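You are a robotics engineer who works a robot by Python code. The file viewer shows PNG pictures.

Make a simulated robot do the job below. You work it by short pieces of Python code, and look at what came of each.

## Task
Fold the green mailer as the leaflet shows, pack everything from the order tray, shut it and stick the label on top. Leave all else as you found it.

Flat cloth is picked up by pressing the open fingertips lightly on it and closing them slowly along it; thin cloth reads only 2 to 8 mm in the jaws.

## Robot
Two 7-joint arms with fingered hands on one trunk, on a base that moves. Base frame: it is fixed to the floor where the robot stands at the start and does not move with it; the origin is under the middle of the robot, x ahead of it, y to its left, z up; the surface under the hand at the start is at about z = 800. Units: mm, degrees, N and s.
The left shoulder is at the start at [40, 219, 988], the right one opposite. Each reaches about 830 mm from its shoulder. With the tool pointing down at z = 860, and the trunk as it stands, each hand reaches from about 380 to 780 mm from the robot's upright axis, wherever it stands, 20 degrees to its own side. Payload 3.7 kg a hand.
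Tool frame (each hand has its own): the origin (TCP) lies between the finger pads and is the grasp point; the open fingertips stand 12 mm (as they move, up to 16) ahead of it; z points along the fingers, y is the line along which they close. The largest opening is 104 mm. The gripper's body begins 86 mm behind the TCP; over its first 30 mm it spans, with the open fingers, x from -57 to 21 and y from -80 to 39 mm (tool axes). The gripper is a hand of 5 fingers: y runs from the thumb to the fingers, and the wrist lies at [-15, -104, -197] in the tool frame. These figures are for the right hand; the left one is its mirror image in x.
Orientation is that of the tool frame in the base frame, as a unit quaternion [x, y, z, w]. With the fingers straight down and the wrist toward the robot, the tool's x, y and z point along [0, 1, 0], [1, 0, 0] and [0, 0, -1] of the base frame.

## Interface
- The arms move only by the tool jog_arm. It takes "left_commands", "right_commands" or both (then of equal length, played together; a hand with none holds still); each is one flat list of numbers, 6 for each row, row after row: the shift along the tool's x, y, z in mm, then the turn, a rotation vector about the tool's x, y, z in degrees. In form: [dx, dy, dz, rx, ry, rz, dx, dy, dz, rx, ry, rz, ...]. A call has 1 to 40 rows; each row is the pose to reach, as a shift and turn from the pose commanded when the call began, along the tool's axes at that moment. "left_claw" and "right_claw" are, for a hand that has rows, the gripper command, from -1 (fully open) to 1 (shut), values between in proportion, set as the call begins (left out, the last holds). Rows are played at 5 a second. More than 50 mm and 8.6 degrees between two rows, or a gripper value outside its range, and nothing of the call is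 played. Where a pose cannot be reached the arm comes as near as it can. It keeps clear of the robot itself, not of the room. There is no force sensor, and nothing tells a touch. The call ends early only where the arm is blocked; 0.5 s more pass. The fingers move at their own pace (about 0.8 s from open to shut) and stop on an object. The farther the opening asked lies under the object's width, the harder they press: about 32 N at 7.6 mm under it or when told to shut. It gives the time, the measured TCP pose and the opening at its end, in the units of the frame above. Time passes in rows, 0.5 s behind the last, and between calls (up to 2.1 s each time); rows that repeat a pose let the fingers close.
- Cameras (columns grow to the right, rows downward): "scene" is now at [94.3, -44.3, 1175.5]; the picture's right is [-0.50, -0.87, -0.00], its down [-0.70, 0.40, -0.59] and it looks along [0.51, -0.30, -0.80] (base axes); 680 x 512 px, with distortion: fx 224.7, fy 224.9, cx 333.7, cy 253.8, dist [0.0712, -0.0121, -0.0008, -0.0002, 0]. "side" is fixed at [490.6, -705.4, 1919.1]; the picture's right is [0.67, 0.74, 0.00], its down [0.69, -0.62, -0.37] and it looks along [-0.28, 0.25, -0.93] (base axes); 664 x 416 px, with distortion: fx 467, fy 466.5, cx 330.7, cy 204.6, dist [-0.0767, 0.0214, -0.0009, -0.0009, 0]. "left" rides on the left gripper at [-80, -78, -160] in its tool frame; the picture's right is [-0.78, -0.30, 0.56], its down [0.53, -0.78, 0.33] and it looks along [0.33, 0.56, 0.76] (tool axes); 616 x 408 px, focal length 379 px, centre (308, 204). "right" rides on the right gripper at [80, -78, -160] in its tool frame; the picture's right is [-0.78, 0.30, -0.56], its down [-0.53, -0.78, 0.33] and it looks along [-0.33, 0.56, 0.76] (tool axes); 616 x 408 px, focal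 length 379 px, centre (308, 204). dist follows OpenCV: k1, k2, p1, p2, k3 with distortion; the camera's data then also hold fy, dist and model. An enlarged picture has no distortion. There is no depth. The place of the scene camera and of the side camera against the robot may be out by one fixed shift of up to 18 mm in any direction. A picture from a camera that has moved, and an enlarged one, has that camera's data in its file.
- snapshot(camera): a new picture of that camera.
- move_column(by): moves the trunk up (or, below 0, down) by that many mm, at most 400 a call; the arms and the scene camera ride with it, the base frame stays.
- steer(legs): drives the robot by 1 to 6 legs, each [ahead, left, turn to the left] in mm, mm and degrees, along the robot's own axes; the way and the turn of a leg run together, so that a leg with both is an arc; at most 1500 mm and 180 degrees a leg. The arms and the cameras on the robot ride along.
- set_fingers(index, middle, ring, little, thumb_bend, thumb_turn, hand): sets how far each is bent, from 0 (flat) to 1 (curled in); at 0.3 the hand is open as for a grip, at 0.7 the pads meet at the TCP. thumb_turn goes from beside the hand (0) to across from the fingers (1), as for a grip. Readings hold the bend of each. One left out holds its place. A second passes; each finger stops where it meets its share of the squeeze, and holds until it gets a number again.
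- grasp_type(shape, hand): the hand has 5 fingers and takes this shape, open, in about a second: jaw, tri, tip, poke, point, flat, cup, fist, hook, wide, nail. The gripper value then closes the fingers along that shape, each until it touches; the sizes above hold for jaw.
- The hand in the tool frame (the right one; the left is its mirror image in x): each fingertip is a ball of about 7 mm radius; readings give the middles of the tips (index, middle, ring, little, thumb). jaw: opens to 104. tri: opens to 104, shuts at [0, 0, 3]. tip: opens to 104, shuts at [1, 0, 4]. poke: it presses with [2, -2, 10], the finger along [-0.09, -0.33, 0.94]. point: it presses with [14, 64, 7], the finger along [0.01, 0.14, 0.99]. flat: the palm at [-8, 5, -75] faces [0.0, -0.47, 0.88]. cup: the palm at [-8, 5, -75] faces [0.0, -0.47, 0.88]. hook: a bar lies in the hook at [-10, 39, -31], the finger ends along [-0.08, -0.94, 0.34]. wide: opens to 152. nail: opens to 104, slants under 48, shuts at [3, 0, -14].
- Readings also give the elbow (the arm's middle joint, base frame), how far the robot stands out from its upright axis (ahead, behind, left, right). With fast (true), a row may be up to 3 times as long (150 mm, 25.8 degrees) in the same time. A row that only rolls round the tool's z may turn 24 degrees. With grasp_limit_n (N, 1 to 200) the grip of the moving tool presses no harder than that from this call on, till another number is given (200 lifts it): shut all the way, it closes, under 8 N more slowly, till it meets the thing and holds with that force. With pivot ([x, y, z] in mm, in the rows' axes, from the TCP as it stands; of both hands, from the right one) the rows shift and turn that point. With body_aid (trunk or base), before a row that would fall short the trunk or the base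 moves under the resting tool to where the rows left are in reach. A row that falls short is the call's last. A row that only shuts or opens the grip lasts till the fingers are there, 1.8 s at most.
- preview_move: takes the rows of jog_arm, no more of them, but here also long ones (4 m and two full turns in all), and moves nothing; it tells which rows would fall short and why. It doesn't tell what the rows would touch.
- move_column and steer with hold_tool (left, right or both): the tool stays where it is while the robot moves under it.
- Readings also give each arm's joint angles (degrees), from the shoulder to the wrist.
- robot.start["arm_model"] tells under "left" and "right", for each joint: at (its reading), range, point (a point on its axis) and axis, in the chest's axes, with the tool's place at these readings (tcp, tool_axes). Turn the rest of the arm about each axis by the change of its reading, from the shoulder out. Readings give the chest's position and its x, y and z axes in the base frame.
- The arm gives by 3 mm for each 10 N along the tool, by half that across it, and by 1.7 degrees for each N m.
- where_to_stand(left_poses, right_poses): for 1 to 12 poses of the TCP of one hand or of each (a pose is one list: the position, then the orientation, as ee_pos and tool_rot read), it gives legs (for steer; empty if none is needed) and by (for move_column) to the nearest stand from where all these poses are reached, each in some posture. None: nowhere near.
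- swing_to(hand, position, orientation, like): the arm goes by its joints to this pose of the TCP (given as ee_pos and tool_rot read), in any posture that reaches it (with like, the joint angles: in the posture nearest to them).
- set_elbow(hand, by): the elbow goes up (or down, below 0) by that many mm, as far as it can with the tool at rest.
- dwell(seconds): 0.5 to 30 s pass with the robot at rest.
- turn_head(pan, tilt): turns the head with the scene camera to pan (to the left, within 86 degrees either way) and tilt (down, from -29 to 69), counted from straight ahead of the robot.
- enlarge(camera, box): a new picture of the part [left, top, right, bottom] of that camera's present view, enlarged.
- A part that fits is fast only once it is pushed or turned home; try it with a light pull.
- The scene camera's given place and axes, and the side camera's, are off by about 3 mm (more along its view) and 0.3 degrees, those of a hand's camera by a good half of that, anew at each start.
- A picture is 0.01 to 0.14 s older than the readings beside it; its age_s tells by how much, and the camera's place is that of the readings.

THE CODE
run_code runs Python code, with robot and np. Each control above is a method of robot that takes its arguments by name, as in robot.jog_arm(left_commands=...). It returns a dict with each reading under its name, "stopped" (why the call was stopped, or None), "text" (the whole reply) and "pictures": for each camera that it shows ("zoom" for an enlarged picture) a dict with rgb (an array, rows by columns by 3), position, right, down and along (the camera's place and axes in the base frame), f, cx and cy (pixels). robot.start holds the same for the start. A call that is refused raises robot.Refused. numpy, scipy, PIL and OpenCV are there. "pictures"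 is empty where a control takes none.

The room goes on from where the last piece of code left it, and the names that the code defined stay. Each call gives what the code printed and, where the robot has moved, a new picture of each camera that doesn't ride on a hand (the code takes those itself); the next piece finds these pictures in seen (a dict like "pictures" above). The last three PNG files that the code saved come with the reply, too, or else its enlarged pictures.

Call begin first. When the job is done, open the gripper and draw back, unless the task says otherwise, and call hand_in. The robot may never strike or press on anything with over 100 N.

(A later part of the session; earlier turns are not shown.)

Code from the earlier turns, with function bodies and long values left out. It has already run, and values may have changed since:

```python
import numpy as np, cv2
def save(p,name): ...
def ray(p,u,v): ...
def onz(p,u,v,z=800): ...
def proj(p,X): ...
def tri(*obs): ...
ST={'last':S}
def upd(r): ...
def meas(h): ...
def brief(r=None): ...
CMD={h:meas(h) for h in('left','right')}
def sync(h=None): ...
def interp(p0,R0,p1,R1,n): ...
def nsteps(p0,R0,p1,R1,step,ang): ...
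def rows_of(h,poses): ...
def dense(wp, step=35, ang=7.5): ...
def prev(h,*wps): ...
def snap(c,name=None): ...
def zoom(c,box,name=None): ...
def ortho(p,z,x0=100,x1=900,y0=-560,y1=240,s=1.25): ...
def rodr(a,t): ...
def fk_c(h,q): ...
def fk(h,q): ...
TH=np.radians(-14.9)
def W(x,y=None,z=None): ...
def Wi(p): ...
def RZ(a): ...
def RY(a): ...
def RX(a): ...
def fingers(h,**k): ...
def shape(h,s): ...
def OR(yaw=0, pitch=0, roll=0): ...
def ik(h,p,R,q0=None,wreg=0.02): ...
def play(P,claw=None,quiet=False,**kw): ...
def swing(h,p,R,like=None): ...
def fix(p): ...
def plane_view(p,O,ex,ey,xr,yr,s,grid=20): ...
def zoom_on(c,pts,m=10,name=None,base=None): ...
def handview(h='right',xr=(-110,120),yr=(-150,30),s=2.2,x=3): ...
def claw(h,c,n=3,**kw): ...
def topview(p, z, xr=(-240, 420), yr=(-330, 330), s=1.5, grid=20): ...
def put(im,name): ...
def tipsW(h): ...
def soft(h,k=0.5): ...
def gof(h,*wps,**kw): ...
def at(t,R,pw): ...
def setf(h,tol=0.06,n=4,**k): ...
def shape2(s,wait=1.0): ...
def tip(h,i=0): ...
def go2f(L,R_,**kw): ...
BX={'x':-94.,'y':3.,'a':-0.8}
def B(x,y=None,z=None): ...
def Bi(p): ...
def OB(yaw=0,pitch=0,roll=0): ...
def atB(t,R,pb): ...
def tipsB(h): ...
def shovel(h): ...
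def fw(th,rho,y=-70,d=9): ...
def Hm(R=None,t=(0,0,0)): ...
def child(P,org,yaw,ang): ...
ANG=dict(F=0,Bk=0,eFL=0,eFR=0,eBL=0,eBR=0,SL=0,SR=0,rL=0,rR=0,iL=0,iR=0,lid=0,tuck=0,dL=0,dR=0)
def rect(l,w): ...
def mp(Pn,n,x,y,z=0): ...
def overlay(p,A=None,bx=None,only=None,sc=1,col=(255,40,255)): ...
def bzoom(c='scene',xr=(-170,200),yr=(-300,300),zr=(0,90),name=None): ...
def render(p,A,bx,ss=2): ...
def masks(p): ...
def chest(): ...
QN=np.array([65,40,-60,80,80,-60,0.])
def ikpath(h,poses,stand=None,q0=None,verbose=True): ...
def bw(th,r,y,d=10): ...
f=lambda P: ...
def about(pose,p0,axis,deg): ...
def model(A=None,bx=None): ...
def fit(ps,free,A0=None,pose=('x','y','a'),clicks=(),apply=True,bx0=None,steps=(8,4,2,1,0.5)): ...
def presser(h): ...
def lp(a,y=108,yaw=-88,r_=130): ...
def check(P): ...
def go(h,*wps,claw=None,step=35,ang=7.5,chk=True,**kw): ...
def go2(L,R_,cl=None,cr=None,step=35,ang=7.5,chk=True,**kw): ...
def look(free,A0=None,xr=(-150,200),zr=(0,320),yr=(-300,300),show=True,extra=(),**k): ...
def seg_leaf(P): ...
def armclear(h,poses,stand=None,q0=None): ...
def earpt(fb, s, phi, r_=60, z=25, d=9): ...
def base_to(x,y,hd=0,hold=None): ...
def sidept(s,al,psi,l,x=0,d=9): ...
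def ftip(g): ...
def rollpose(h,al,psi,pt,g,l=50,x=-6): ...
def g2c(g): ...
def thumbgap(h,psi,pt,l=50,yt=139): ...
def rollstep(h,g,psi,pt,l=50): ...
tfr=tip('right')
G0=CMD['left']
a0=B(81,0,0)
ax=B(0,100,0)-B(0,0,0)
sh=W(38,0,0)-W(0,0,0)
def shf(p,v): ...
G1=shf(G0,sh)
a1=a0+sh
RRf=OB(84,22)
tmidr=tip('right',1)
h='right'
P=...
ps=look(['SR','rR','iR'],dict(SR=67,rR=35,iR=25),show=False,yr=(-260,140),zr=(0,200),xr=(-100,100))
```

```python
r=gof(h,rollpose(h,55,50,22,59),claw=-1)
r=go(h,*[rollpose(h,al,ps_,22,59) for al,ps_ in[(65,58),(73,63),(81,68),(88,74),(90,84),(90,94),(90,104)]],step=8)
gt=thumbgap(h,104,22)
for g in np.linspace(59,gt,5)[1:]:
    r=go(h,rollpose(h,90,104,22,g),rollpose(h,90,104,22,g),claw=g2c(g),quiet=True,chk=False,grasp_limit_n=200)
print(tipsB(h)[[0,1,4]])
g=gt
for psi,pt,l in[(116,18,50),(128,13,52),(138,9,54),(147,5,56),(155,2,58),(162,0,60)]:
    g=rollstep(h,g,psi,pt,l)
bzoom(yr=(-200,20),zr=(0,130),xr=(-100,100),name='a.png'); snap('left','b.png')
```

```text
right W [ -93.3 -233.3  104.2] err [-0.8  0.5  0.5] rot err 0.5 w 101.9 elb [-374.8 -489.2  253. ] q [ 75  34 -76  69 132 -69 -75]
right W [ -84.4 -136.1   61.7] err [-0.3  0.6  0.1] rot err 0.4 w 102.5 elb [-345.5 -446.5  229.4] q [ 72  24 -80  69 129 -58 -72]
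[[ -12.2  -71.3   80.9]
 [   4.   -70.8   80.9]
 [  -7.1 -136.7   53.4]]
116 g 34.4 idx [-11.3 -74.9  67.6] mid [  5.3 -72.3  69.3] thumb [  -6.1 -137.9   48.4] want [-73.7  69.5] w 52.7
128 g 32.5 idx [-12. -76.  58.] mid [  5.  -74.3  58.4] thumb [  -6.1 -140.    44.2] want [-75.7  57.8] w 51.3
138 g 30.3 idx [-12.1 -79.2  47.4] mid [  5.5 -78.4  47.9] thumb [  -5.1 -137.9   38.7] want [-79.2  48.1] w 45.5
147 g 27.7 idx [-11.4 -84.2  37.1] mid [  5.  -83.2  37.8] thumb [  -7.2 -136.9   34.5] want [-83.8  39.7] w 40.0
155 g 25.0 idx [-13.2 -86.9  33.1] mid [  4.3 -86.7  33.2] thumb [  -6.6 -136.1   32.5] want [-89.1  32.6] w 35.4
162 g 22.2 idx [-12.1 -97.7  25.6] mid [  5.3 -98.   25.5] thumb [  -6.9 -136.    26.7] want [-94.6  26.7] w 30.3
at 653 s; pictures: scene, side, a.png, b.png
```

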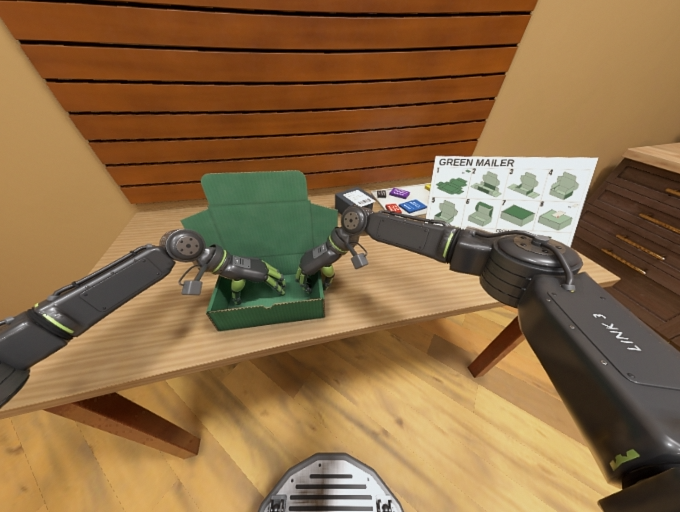

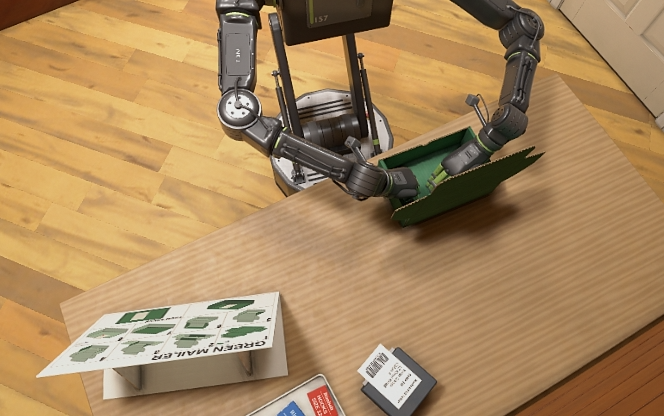

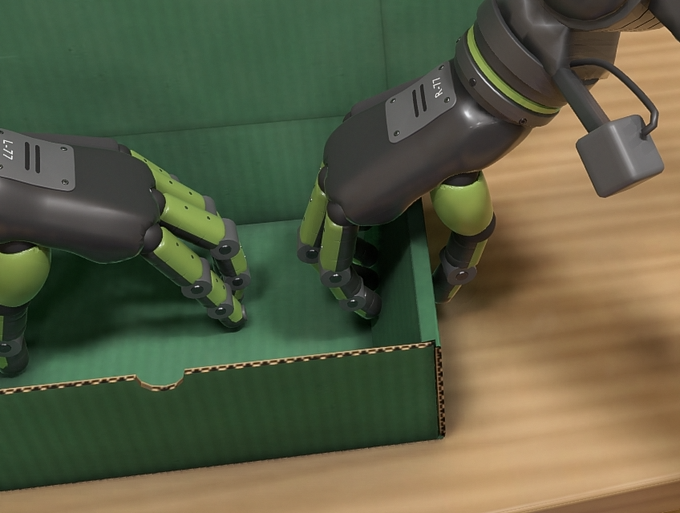

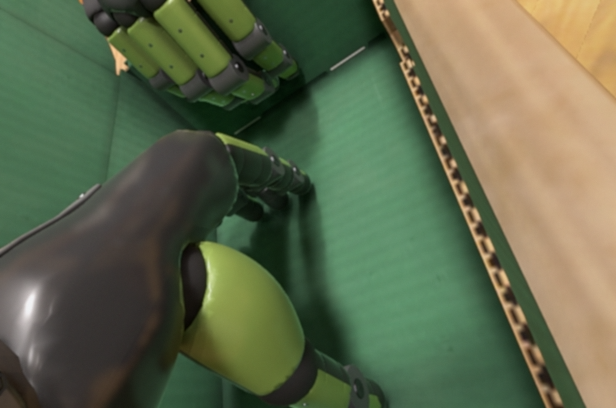

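```python
ims=[]; zl=[196,10,396,150]
for psi in (168,174):
    g=rollstep(h,g,psi,0,61); ims.append(zoom('left',zl)['rgb'])
r=go(h,(B(-6,-123.5,21),OB(90,0)),quiet=True)
r=claw(h,0.8,4); print(r['right_width'],tipsB(h)[[0,1,4]]); ims.append(zoom('left',zl)['rgb'])
r=go(h,(B(-6,-124.7,21),OB(90,0)),claw=1,quiet=True); r=claw(h,1,6); print(r['right_width'],tipsB(h)[[0,1,4]]); ims.append(zoom('left',zl)['rgb'])
put(np.vstack([np.hstack(ims[:2]),np.hstack(ims[2:])]).astype(np.uint8),'a.png')
bzoom(yr=(-200,20),zr=(0,130),xr=(-100,100),name='b.png')
```

```text
168 g 19.4 idx [ -12.2 -100.1   24.3] mid [  4.4 -98.4  24.1] thumb [  -5.9 -136.2   25.4] want [-100.1   22.9] w 28.2
174 g 16.4 idx [ -11.9 -112.2   20.6] mid [   3.9 -112.5   22.6] thumb [  -7.7 -130.9   24.1] want [-106.3   20.6] w 20.7
10.1 [[ -12.6 -111.8   16.6]
 [   5.2 -111.    17.7]
 [  -5.9 -133.1   19.3]]
6.7 [[ -13.2 -114.2   16.1]
 [   5.  -114.4   17.1]
 [  -7.2 -131.9   18.4]]
at 665 s; pictures: scene, side, a.png, b.png
```

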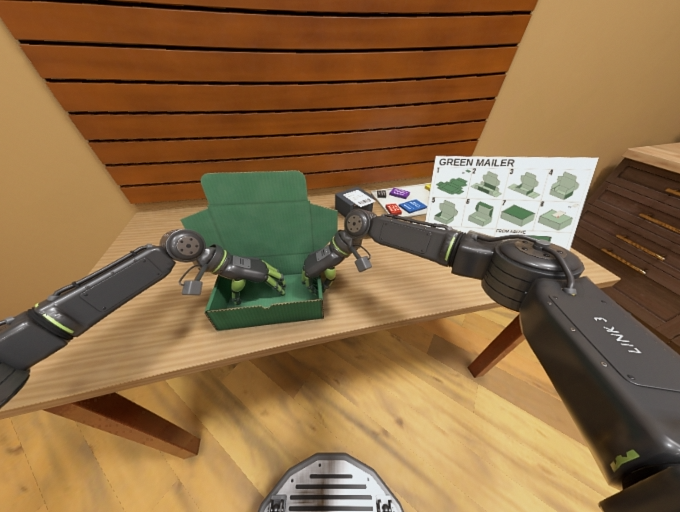

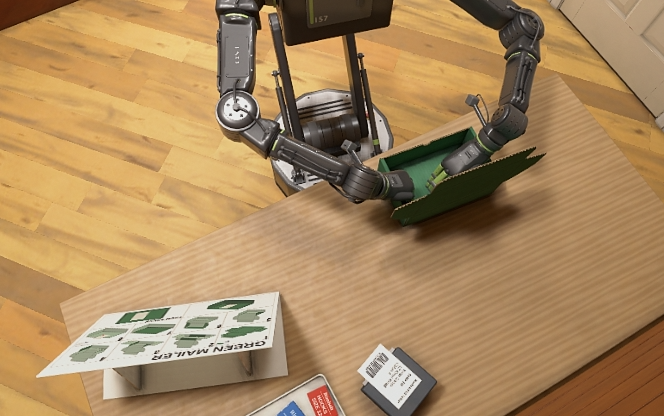

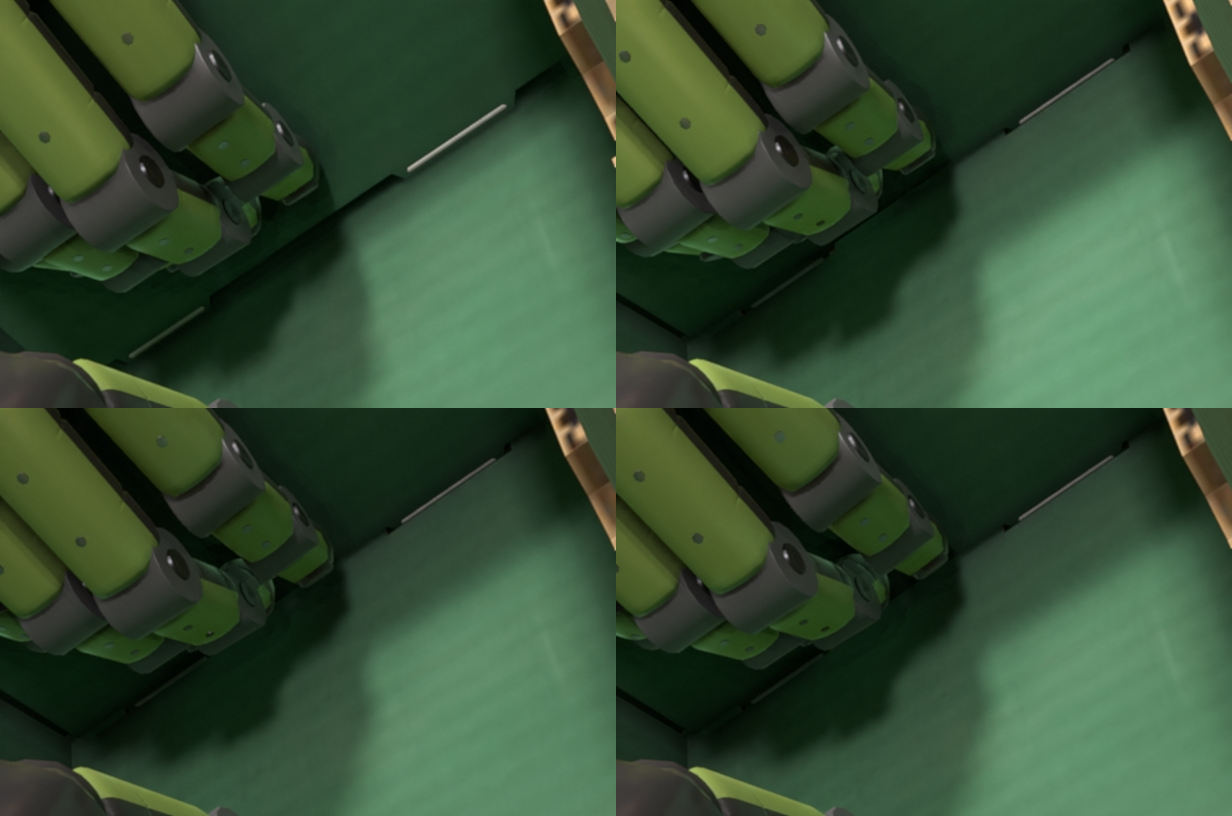

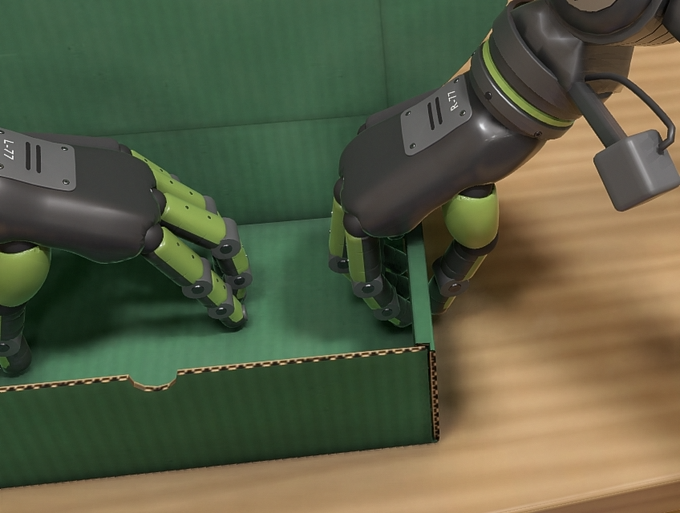

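```python
r=claw(h,0.2,5)
r=gof(h,(B(-6,-123,125),None),step=15)
zoom('left',[150,0,400,170],'c.png')
r=gof(h,(B(-50,-250,170),OB(70,5)))
r=go('left',(CMD['left'][0]+np.array([0,0,20.]),None),step=6); soft('left')
r=gof('left',(B(-5,36,125),None),step=25)
r=gof('left',(B(-50,290,170),OB(-60,10)))
ANG.update(SR=90,rR=90,iR=90,F=90)
ps=look(['Bk','lid','F'],xr=(-100,120),yr=(-190,190),zr=(0,300))
```

```text
right W [ -83.3 -130.2  125.3] err [0.3 1.3 0.3] rot err 0.3 w 41.7 elb [-313.3 -412.3  319. ] q [ 91  17 -90  71 118 -65 -50]
right W [-136.5 -254.4  170. ] err [ 2.  -0.2  0. ] rot err 0.2 w 41.7 elb [-420.6 -532.7  337.9] q [ 97  46 -91  96 117 -57 -33]
left W [-66.1  31.4  27.1] err [-1.5  1.4 -0.9] rot err 0.1 w 101.5 elb [-270.8  339.8  195. ] q [ 56  50 -56  93  92 -68 -41]
left W [-67.6  27.2 124.1] err [ 1.3  0.4 -0.9] rot err 0.0 w 101.5 elb [-249.9  336.3  232.4] q [ 65  50 -52  96  96 -78 -33]
left W [-88.8 283.9 171.6] err [2.9 0.2 1.6] rot err 0.2 w 101.5 elb [-422.5  462.7  323.7] q [ 47  94 -42  93 131 -66 -58]
fit {'x': -66.5, 'y': -7.5, 'a': -5.85} {'Bk': 88.0, 'lid': -2.5, 'F': 91.0} cost 2628
at 679 s; pictures: scene, side, c.png, a.png, b.png
```

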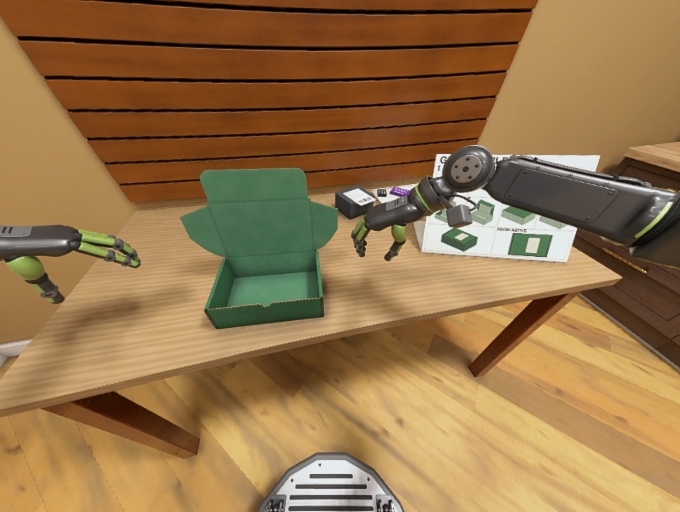

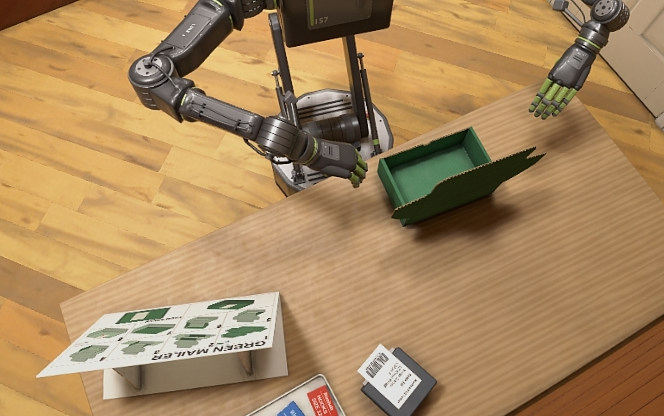

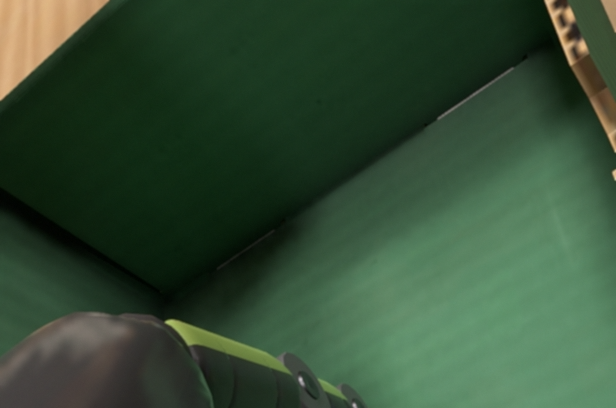

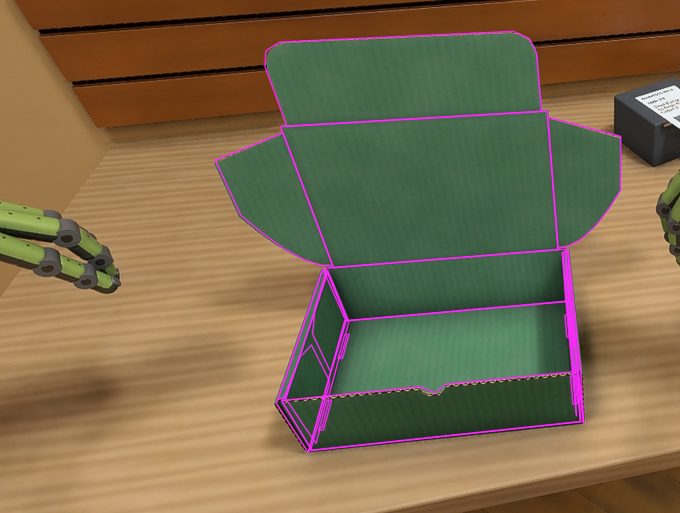

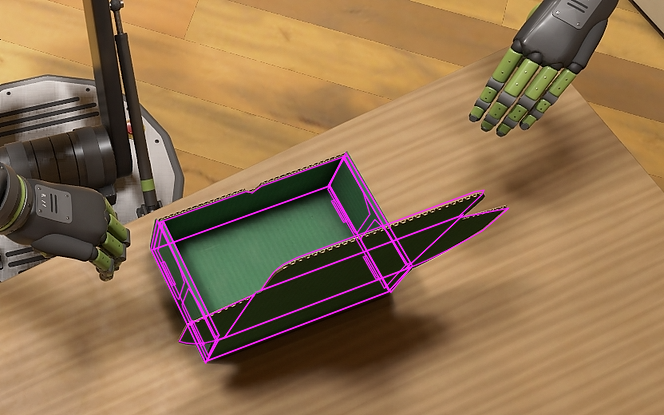

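```python
r=gof('right',(W(-200,-200,230),OR(45,15)))
r=gof('left',(W(-220,170,260),OR(-50,15)))
r=upd(robot.move_column(by=125)); sync(); print(r['trunk travel left (down, up)'],Wi(r['chest position']))
r=upd(robot.turn_head(pan=-20,tilt=35))
TR=[W(x,y,z) for x in(230,560) for y in(-260,-800) for z in (0,60)]
tA=zoom_on('scene',TR,2,'a.png')
print(tipsW('left'),tipsW('right'))
```

```text
right W [-200.9 -200.6  229.1] err [-0.9 -0.6 -0.9] rot err 0.3 w 41.7 elb [-470.9 -558.5  373.9] q [109  55 -95 126  91 -42  19]
left W [-222.   168.9  262.1] err [-2.  -1.1  2.1] rot err 0.2 w 101.5 elb [-558.   447.8  419.4] q [ 54 123 -38 136 136 -40 -24]
[-471.0, 0.0] [-587.9  -48.4  430.8]
[[-189.   120.3  400.8]
 [-176.6  129.6  399.1]
 [-163.9  140.8  403.7]
 [-157.   156.9  420.7]
 [-258.9  212.1  370.6]] [[-184.3 -177.2  357.3]
 [-173.3 -189.3  357.2]
 [-161.7 -200.7  361.1]
 [-152.8 -212.1  373. ]
 [-219.3 -220.1  343. ]]
at 686 s; pictures: scene, side, a.png
```

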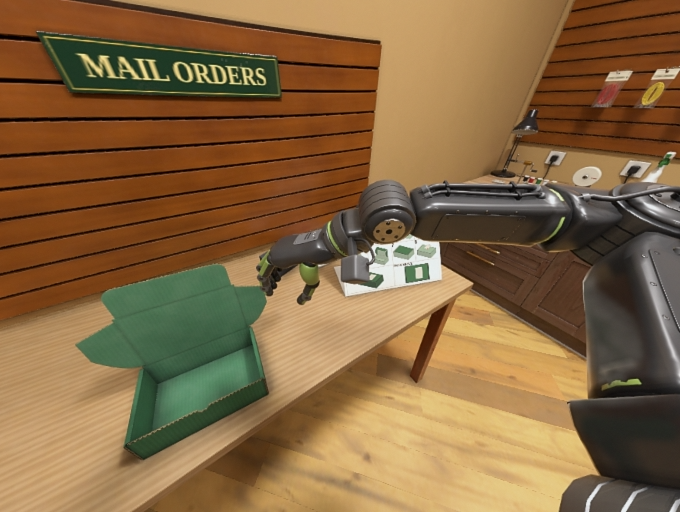

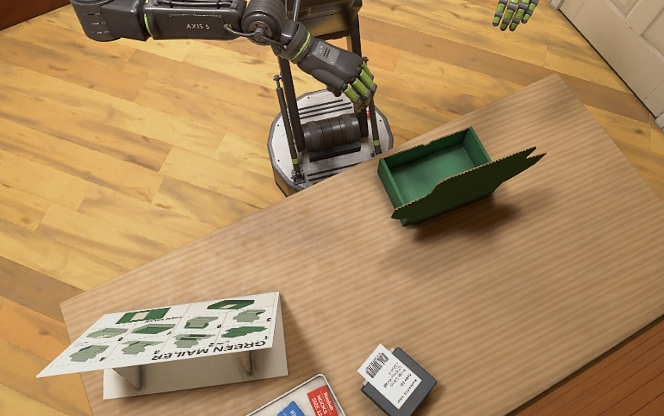

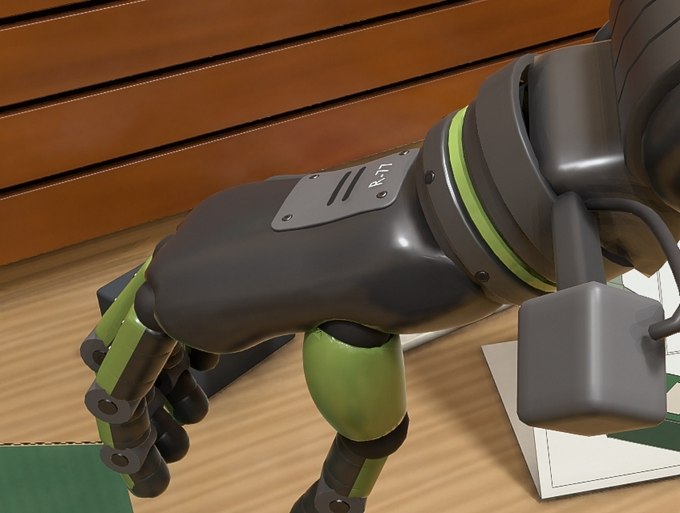

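```python
base_to(-480,-200,-13)
r=gof('right',(W(60,-380,400),OR(-10,20)))
r=upd(robot.turn_head(pan=-15,tilt=38))
tA=zoom_on('scene',TR,2,'a.png')
pr=snap('right','b.png')
zoom('side',[170,20,420,230],'c.png')
```

```text
base W [-479.2 -200.2] -12.8 None []
right W [  60.4 -379.1  401.7] err [0.4 0.9 1.7] rot err 0.2 w 41.7 elb [-264.3 -614.   555.2] q [115  29 -99 105  56 -73  81]
at 691 s; pictures: scene, side, a.png, b.png, c.png
```

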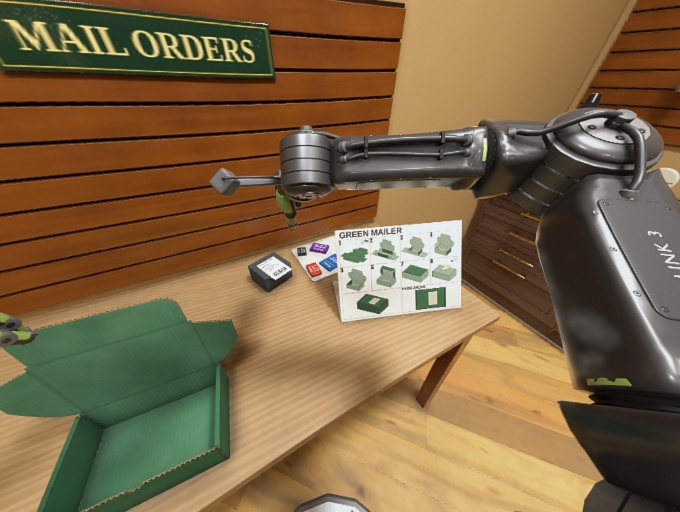

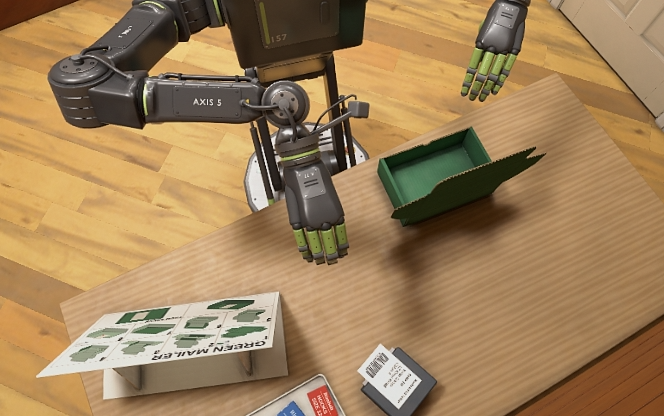

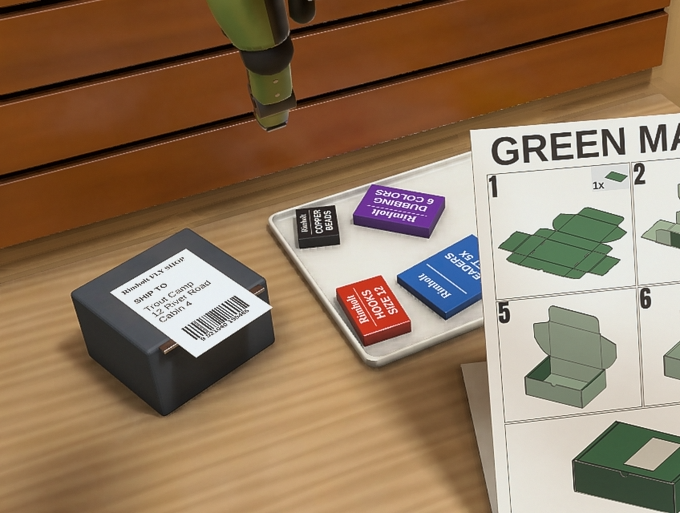

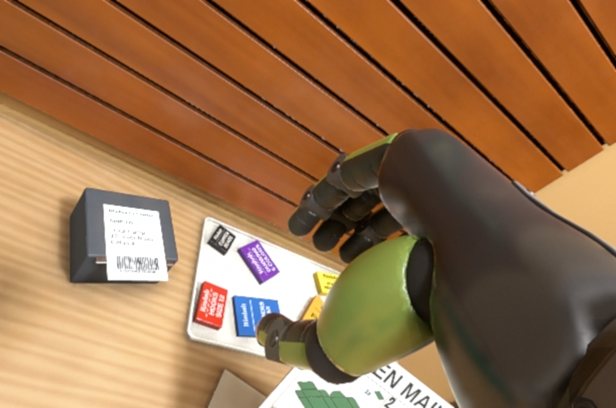

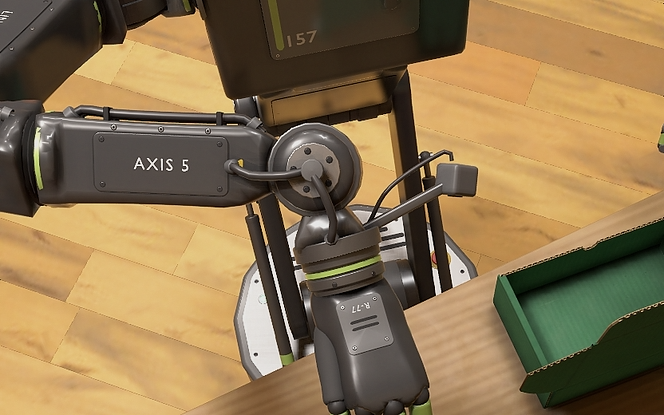

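```python
r=gof('left',(W(-250,250,380),OR(-90,15)))
pl=snap('left','a.png')
b=ST['last']['robot x, y, heading']; ax_=np.array([b[0],b[1],0]); hd=RZ(b[2])
im=plane_view(pl,ax_+hd.apply([0,100,0]),hd.apply([1,0,0]),np.array([0,0,-1.]),(-500,500),(-1400,0),0.7,100); put(im,'b.png')
print(Wi(pl['position']))
```

```text
left W [-251.2  249.7  382.3] err [-1.2 -0.3  2.3] rot err 0.2 w 101.5 elb [-503.4  300.2  467. ] q [  81  128  -67   96  152 -112  -88]
[-332.   368.2  516.8]
at 693 s; pictures: scene, side, a.png, b.png
```

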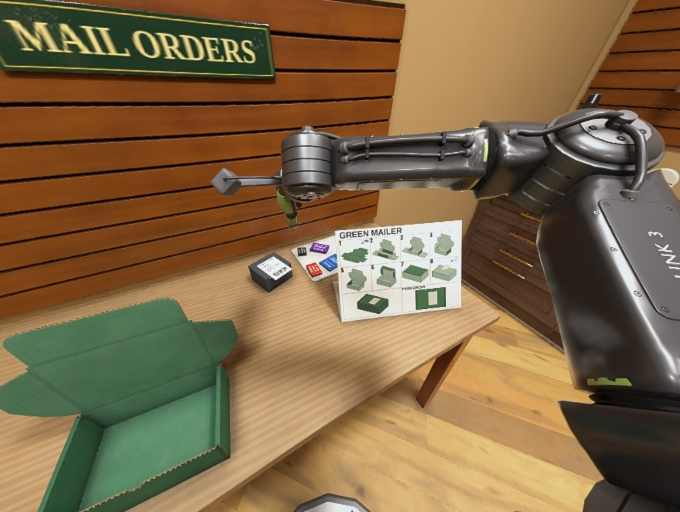

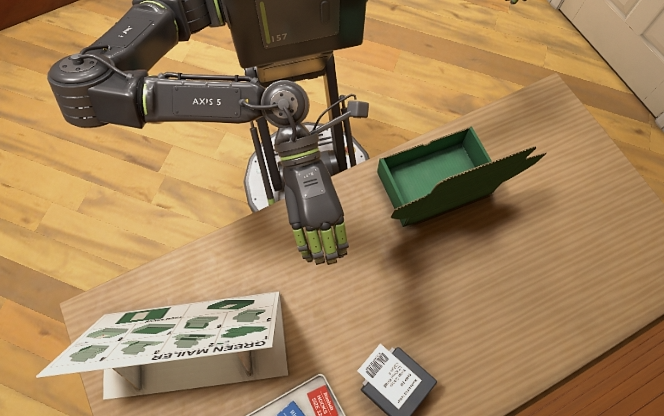

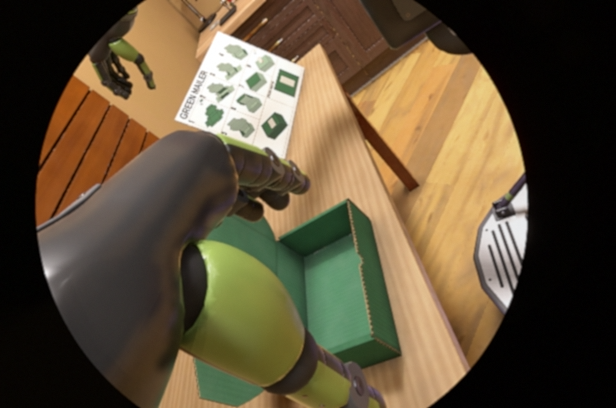

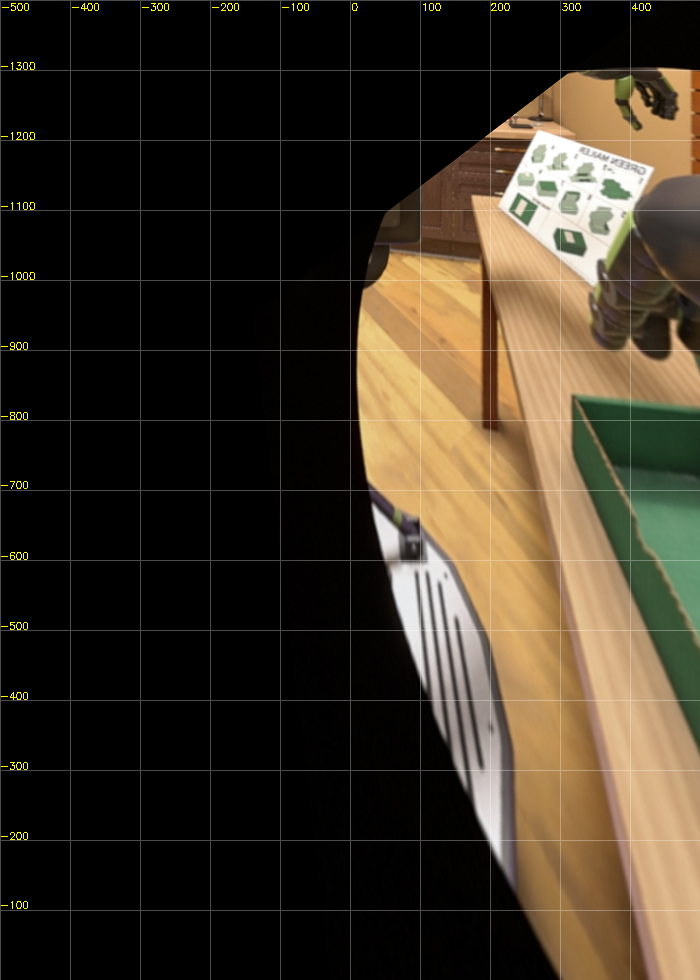

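```python
def RF(x,y,z):
    c,C=chest(); return c+C@np.array([x,y,z],float)
def hdW(): return ST['last']['robot x, y, heading'][2]-np.degrees(TH)
pk=(RF(380,300,40),OR(hdW()-30,35))
print(ikpath('left',[pk]))
r=gof('left',(W(-200,170,430),OR(-55,35)),pk)
print(r['left_joint angles'])
# candidate camera poses over the tray
camT={'right':(np.array([80,-78,-160.]),np.array([-0.78,0.30,-0.56]),np.array([-0.53,-0.78,0.33]),np.array([-0.33,0.56,0.76])),
      'left':(np.array([-80,-78,-160.]),np.array([-0.78,-0.30,0.56]),np.array([0.53,-0.78,0.33]),np.array([0.33,0.56,0.76]))}
def campix(h,pose,X):
    c,a,b,d=camT[h]; v=pose[1].inv().apply(np.atleast_2d(X)-pose[0])-c; return np.c_[308+379*(v@a)/(v@d),204+379*(v@b)/(v@d)]
for pose in [(W(300,-680,380),OR(-20,-15,-10)),(W(280,-700,330),OR(-30,-15,0)),(W(250,-720,380),OR(0,-5,0))]:
    print(campix('right',pose,[W(x,y,10) for x in(270,500) for y in(-450,-800)]).round())
    armclear('right',[pose],(-320,-330,0,430),QN)
```

```text
left [ 89 103 -56 130 110 -43   2] e 0 0 elb [-374.  325.  444.] wr [-175.  154.  575.]
[(array([ 89.3, 103.4, -56.1, 129.9, 110.2, -42.9,   2.4]), np.float64(0.011766059198887988), np.float64(0.003579374590546876))]
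left W [-41.4   8.1 471.7] err [-2.1  0.2 -1.2] rot err 0.1 w 101.5 elb [-380.1  319.1  443.5] q [ 89 105 -55 130 112 -42   1]
[88.7, 104.7, -55.4, 130.0, 112.0, -42.5, 1.1]
[[-130.  226.]
 [ 217.  272.]
 [ -50.    8.]
 [ 249.  124.]]
[100  31 -72  48  60 -99  28] e 0 elb [  -5. -696.  486.] wr [ 261. -641.  597.] leaf 227
[[-90. 280.]
 [262. 267.]
 [-62.  51.]
 [263. 106.]]
[ 90  43 -65  63  62 -97  43] e 0 elb [ -37. -751.  440.] wr [ 229. -688.  547.] leaf 195
[[-65. 178.]
 [213. 317.]
 [ 73.  49.]
 [278. 187.]]
[ 89  55 -57  76  71 -90  16] e 0 elb [ -84. -797.  439.] wr [ 163. -735.  585.] leaf 199
at 697 s; pictures: scene, side
```

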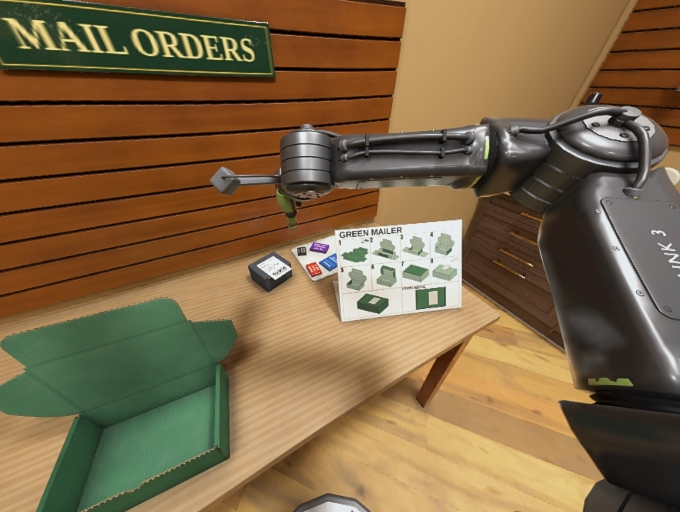

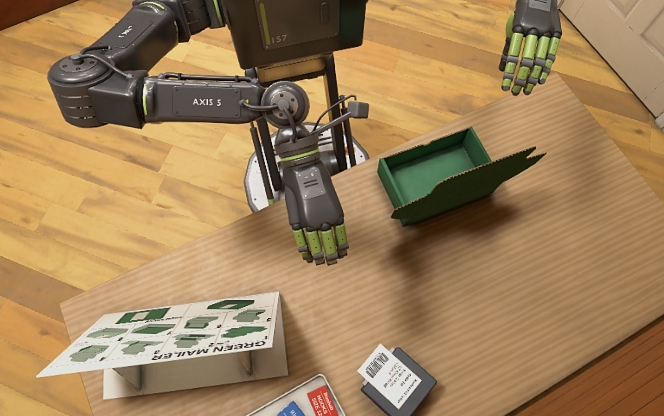

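```python
base_to(-345,-330,0)
r=upd(robot.turn_head(pan=-20,tilt=40))
r=gof('right',(W(270,-720,400),OR(-10,-8,-5)),claw=-1)
v1=snap('right'); save(v1,'a.png')
r=gof('right',(W(290,-800,380),OR(-25,-12,-10)))
v2=snap('right'); save(v2,'b.png')
put(np.hstack([topview(v1,15,(220,540),(-860,-380),1.5),topview(v2,15,(220,540),(-860,-380),1.5)]),'c.png')
```

```text
base W [-344.4 -331.1] -0.2 None []
right W [ 267.5 -720.6  401.3] err [-2.5 -0.6  1.3] rot err 0.2 w 98.9 elb [ -84.1 -760.4  529.8] q [ 115   44 -100   60   86  -81   23]
right W [ 289.4 -800.4  379. ] err [-0.6 -0.4 -1. ] rot err 0.5 w 98.9 elb [ -36.2 -701.2  519.8] q [ 109   31 -101   25   82  -83   15]
at 704 s; pictures: scene, side, a.png, b.png, c.png
```

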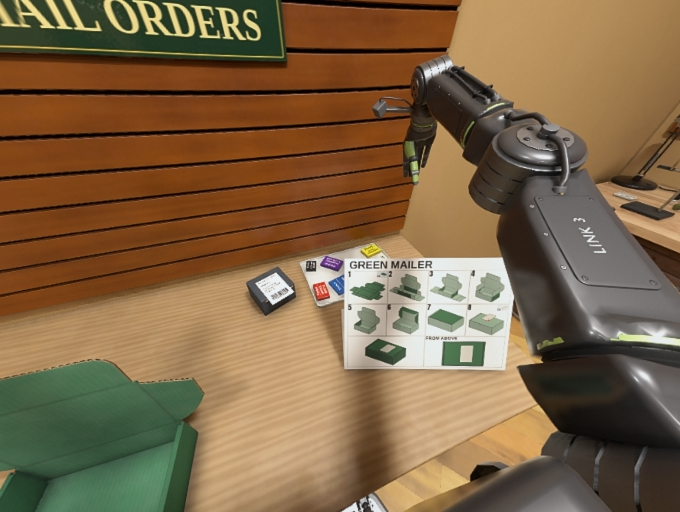

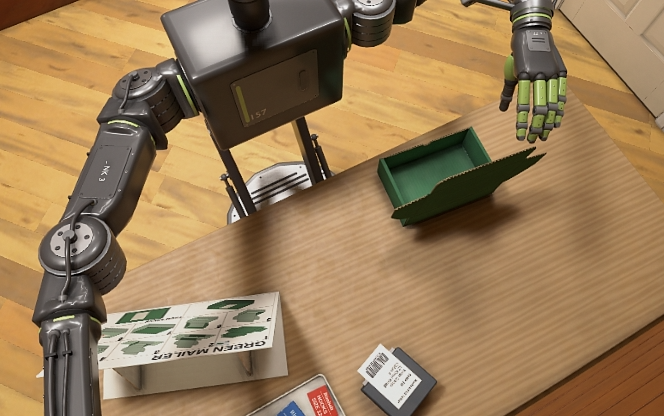

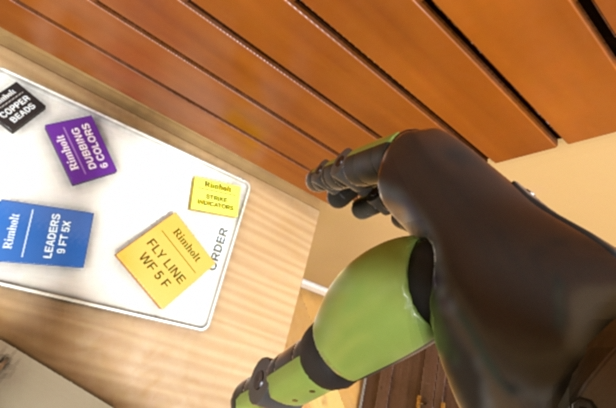

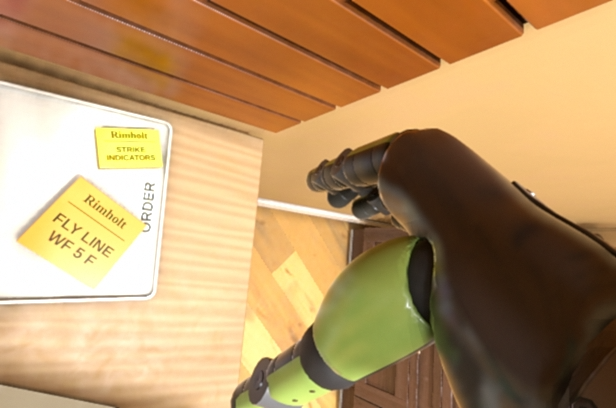

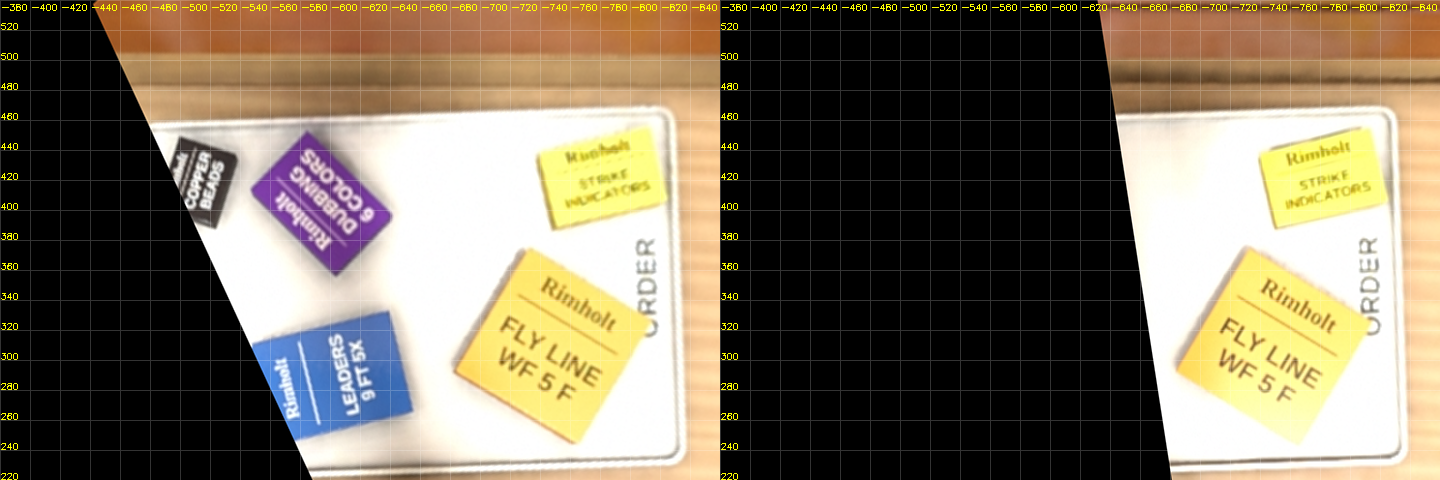

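```python
sA=zoom_on('scene',[W(x,y,z) for x in(230,470) for y in(-450,-840) for z in (0,40)],2,'a.png')
r=gof('right',(W(300,-720,330),OR(-15,-12,-10)))
v3=zoom('right',[0,60,300,330]); 
r=gof('right',(W(300,-560,300),OR(-10,-12,-10)))
v4=zoom('right',[0,60,300,330]); v4f=snap('right')
put(np.vstack([v3['rgb'],v4['rgb']]),'b.png')
put(np.hstack([topview(v4f,20,(220,480),(-680,-420),2.5,10),topview(v3,25,(220,480),(-850,-590),2.5,10)]),'c.png')
```

```text
right W [ 299.6 -719.3  328.4] err [-0.4  0.7 -1.6] rot err 0.4 w 98.9 elb [ -48.1 -722.3  508.1] q [ 106   36 -103   49   82  -78   26]
right W [ 300.4 -561.5  299.4] err [ 0.4 -1.5 -0.6] rot err 0.3 w 98.9 elb [ -18.5 -668.3  507.5] q [ 105   25 -104   59   82  -78   42]
at 707 s; pictures: scene, side, a.png, b.png, c.png
```

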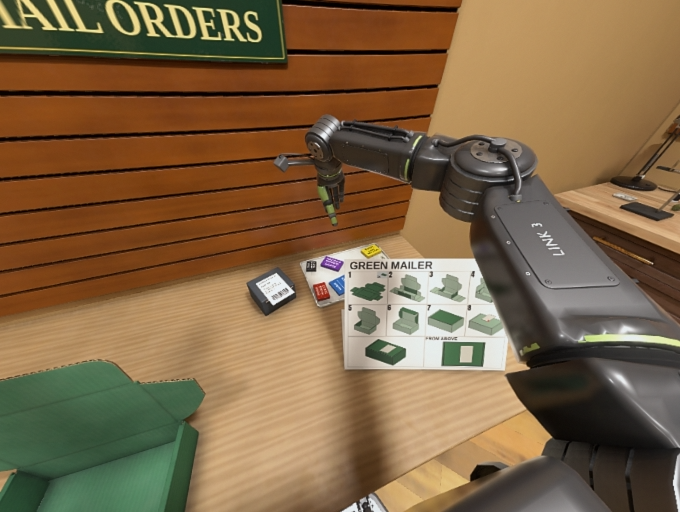

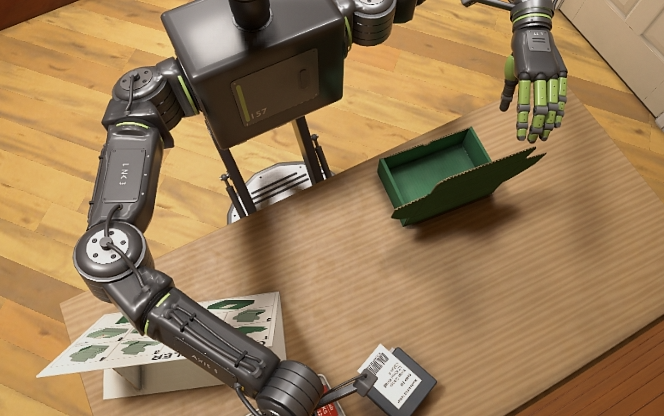

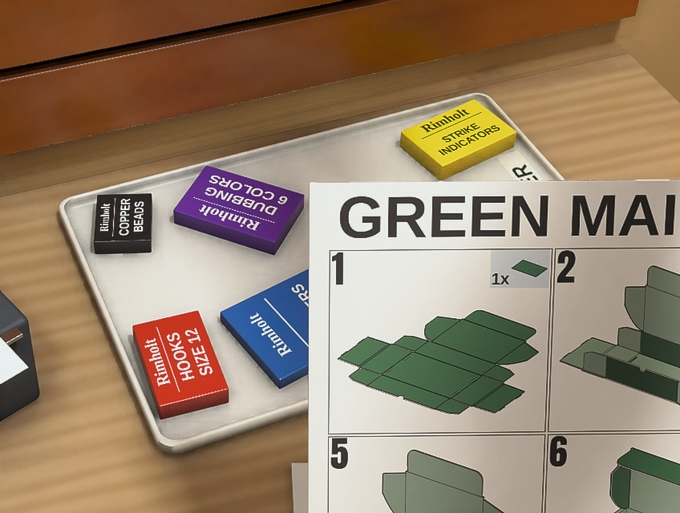

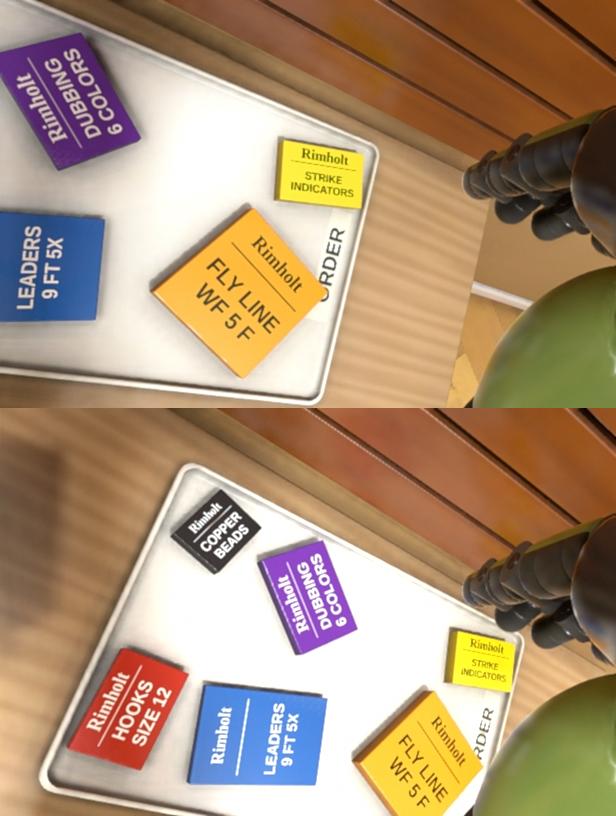

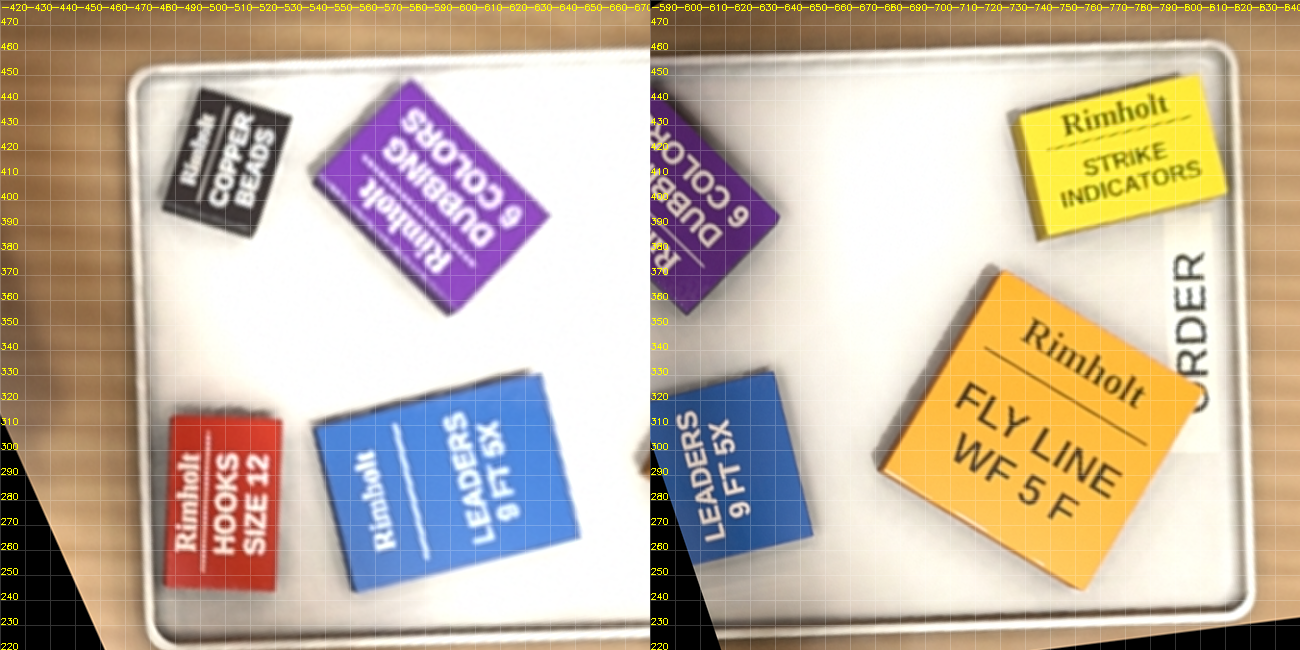

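```python
def t4(u,v): return (v4,u,v-408)
obs={'black':[((97,196),(221,489)),((151,194),(261,531)),((151,238),(218,568)),((94,241),(176,534))],
'purple':[((205,165),(321,540)),((304,195),(357,629)),((276,241),(300,653)),((174,207),(261,556))],
'red':[((133,325),(124,647)),((198,310),(187,671)),((228,388),(141,770)),((157,405),(72,748))],
'blue':[((220,315),(205,685)),((278,377),(190,783))],
'yellow':[((401,131),(451,629)),((474,99),(515,643)),((516,131),(510,691)),((441,167),(449,681))]}
for k,o in obs.items():
    print(k)
    for a,b in o:
        X,e=tri((sA,*a),t4(*b)); print('  ',Wi(X),np.round(e[0],1))
print('orange')
for a,b in [((250,208),(430,691)),((327,293),(482,766)),((153,291),(356,763))]:
    X,e=tri((v3,*a),t4(*b)); print('  ',Wi(X),np.round(e[0],1))
def height(p,top,bot,ztop):
    X=onz(p,*top,800+ztop); o,d=ray(p,*bot); s=((X[:2]-o[:2])@d[:2])/(d[:2]@d[:2]); return ztop-(o[2]+s*d[2]-800)
for k,a,b in [('black',(151,238),(151,252)),('purple',(276,241),(275,254)),('red',(157,405),(160,419)),('blue',(278,377),(280,387)),('yellow',(441,167),(440,180))]: print(k,height(sA,a,b,20))
```

```text
black
   [ 447.  -502.3   15.1] 1.2
   [ 431.1 -539.2   19.2] 0.8
   [ 391.1 -525.1   15. ] 2.7
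   [ 400.1 -488.4   16.9] 0.7
purple
   [ 448.9 -585.8   18.3] 1.6
   [ 394.8 -643.9   15.9] 1.5
   [ 356.9 -606.4   15.6] 2.6
   [ 413.7 -549.1   17.3] 2.8
red
   [ 314.5 -491.3   17.5] 1.5
   [ 313.9 -534.7   15.8] 2.4
   [ 243.4 -532.3   18.2] 1.1
   [ 245.9 -488.6   18.1] 0.3
blue
   [ 309.4 -549.6   10.4] 1.2
   [ 242.9 -565.5   15.5] 1.0
yellow
   [ 435.6 -738.8   15.6] 4.6
   [ 454.1 -815.    16.3] 0.8
   [ 404.7 -824.6   18. ] 1.2
   [ 387.8 -751.1   16. ] 2.2
orange
   [ 372.  -731.8   15.4] 0.7
   [ 324. -816.   15.] 0.2
   [ 291.5 -685.6   10.8] 1.1
black 13.586884973711108
purple 12.684167709044914
red 13.706972288225415
blue 9.564044737256268
yellow 12.773930950060958
at 707 s; pictures: none, as the robot has not moved
```

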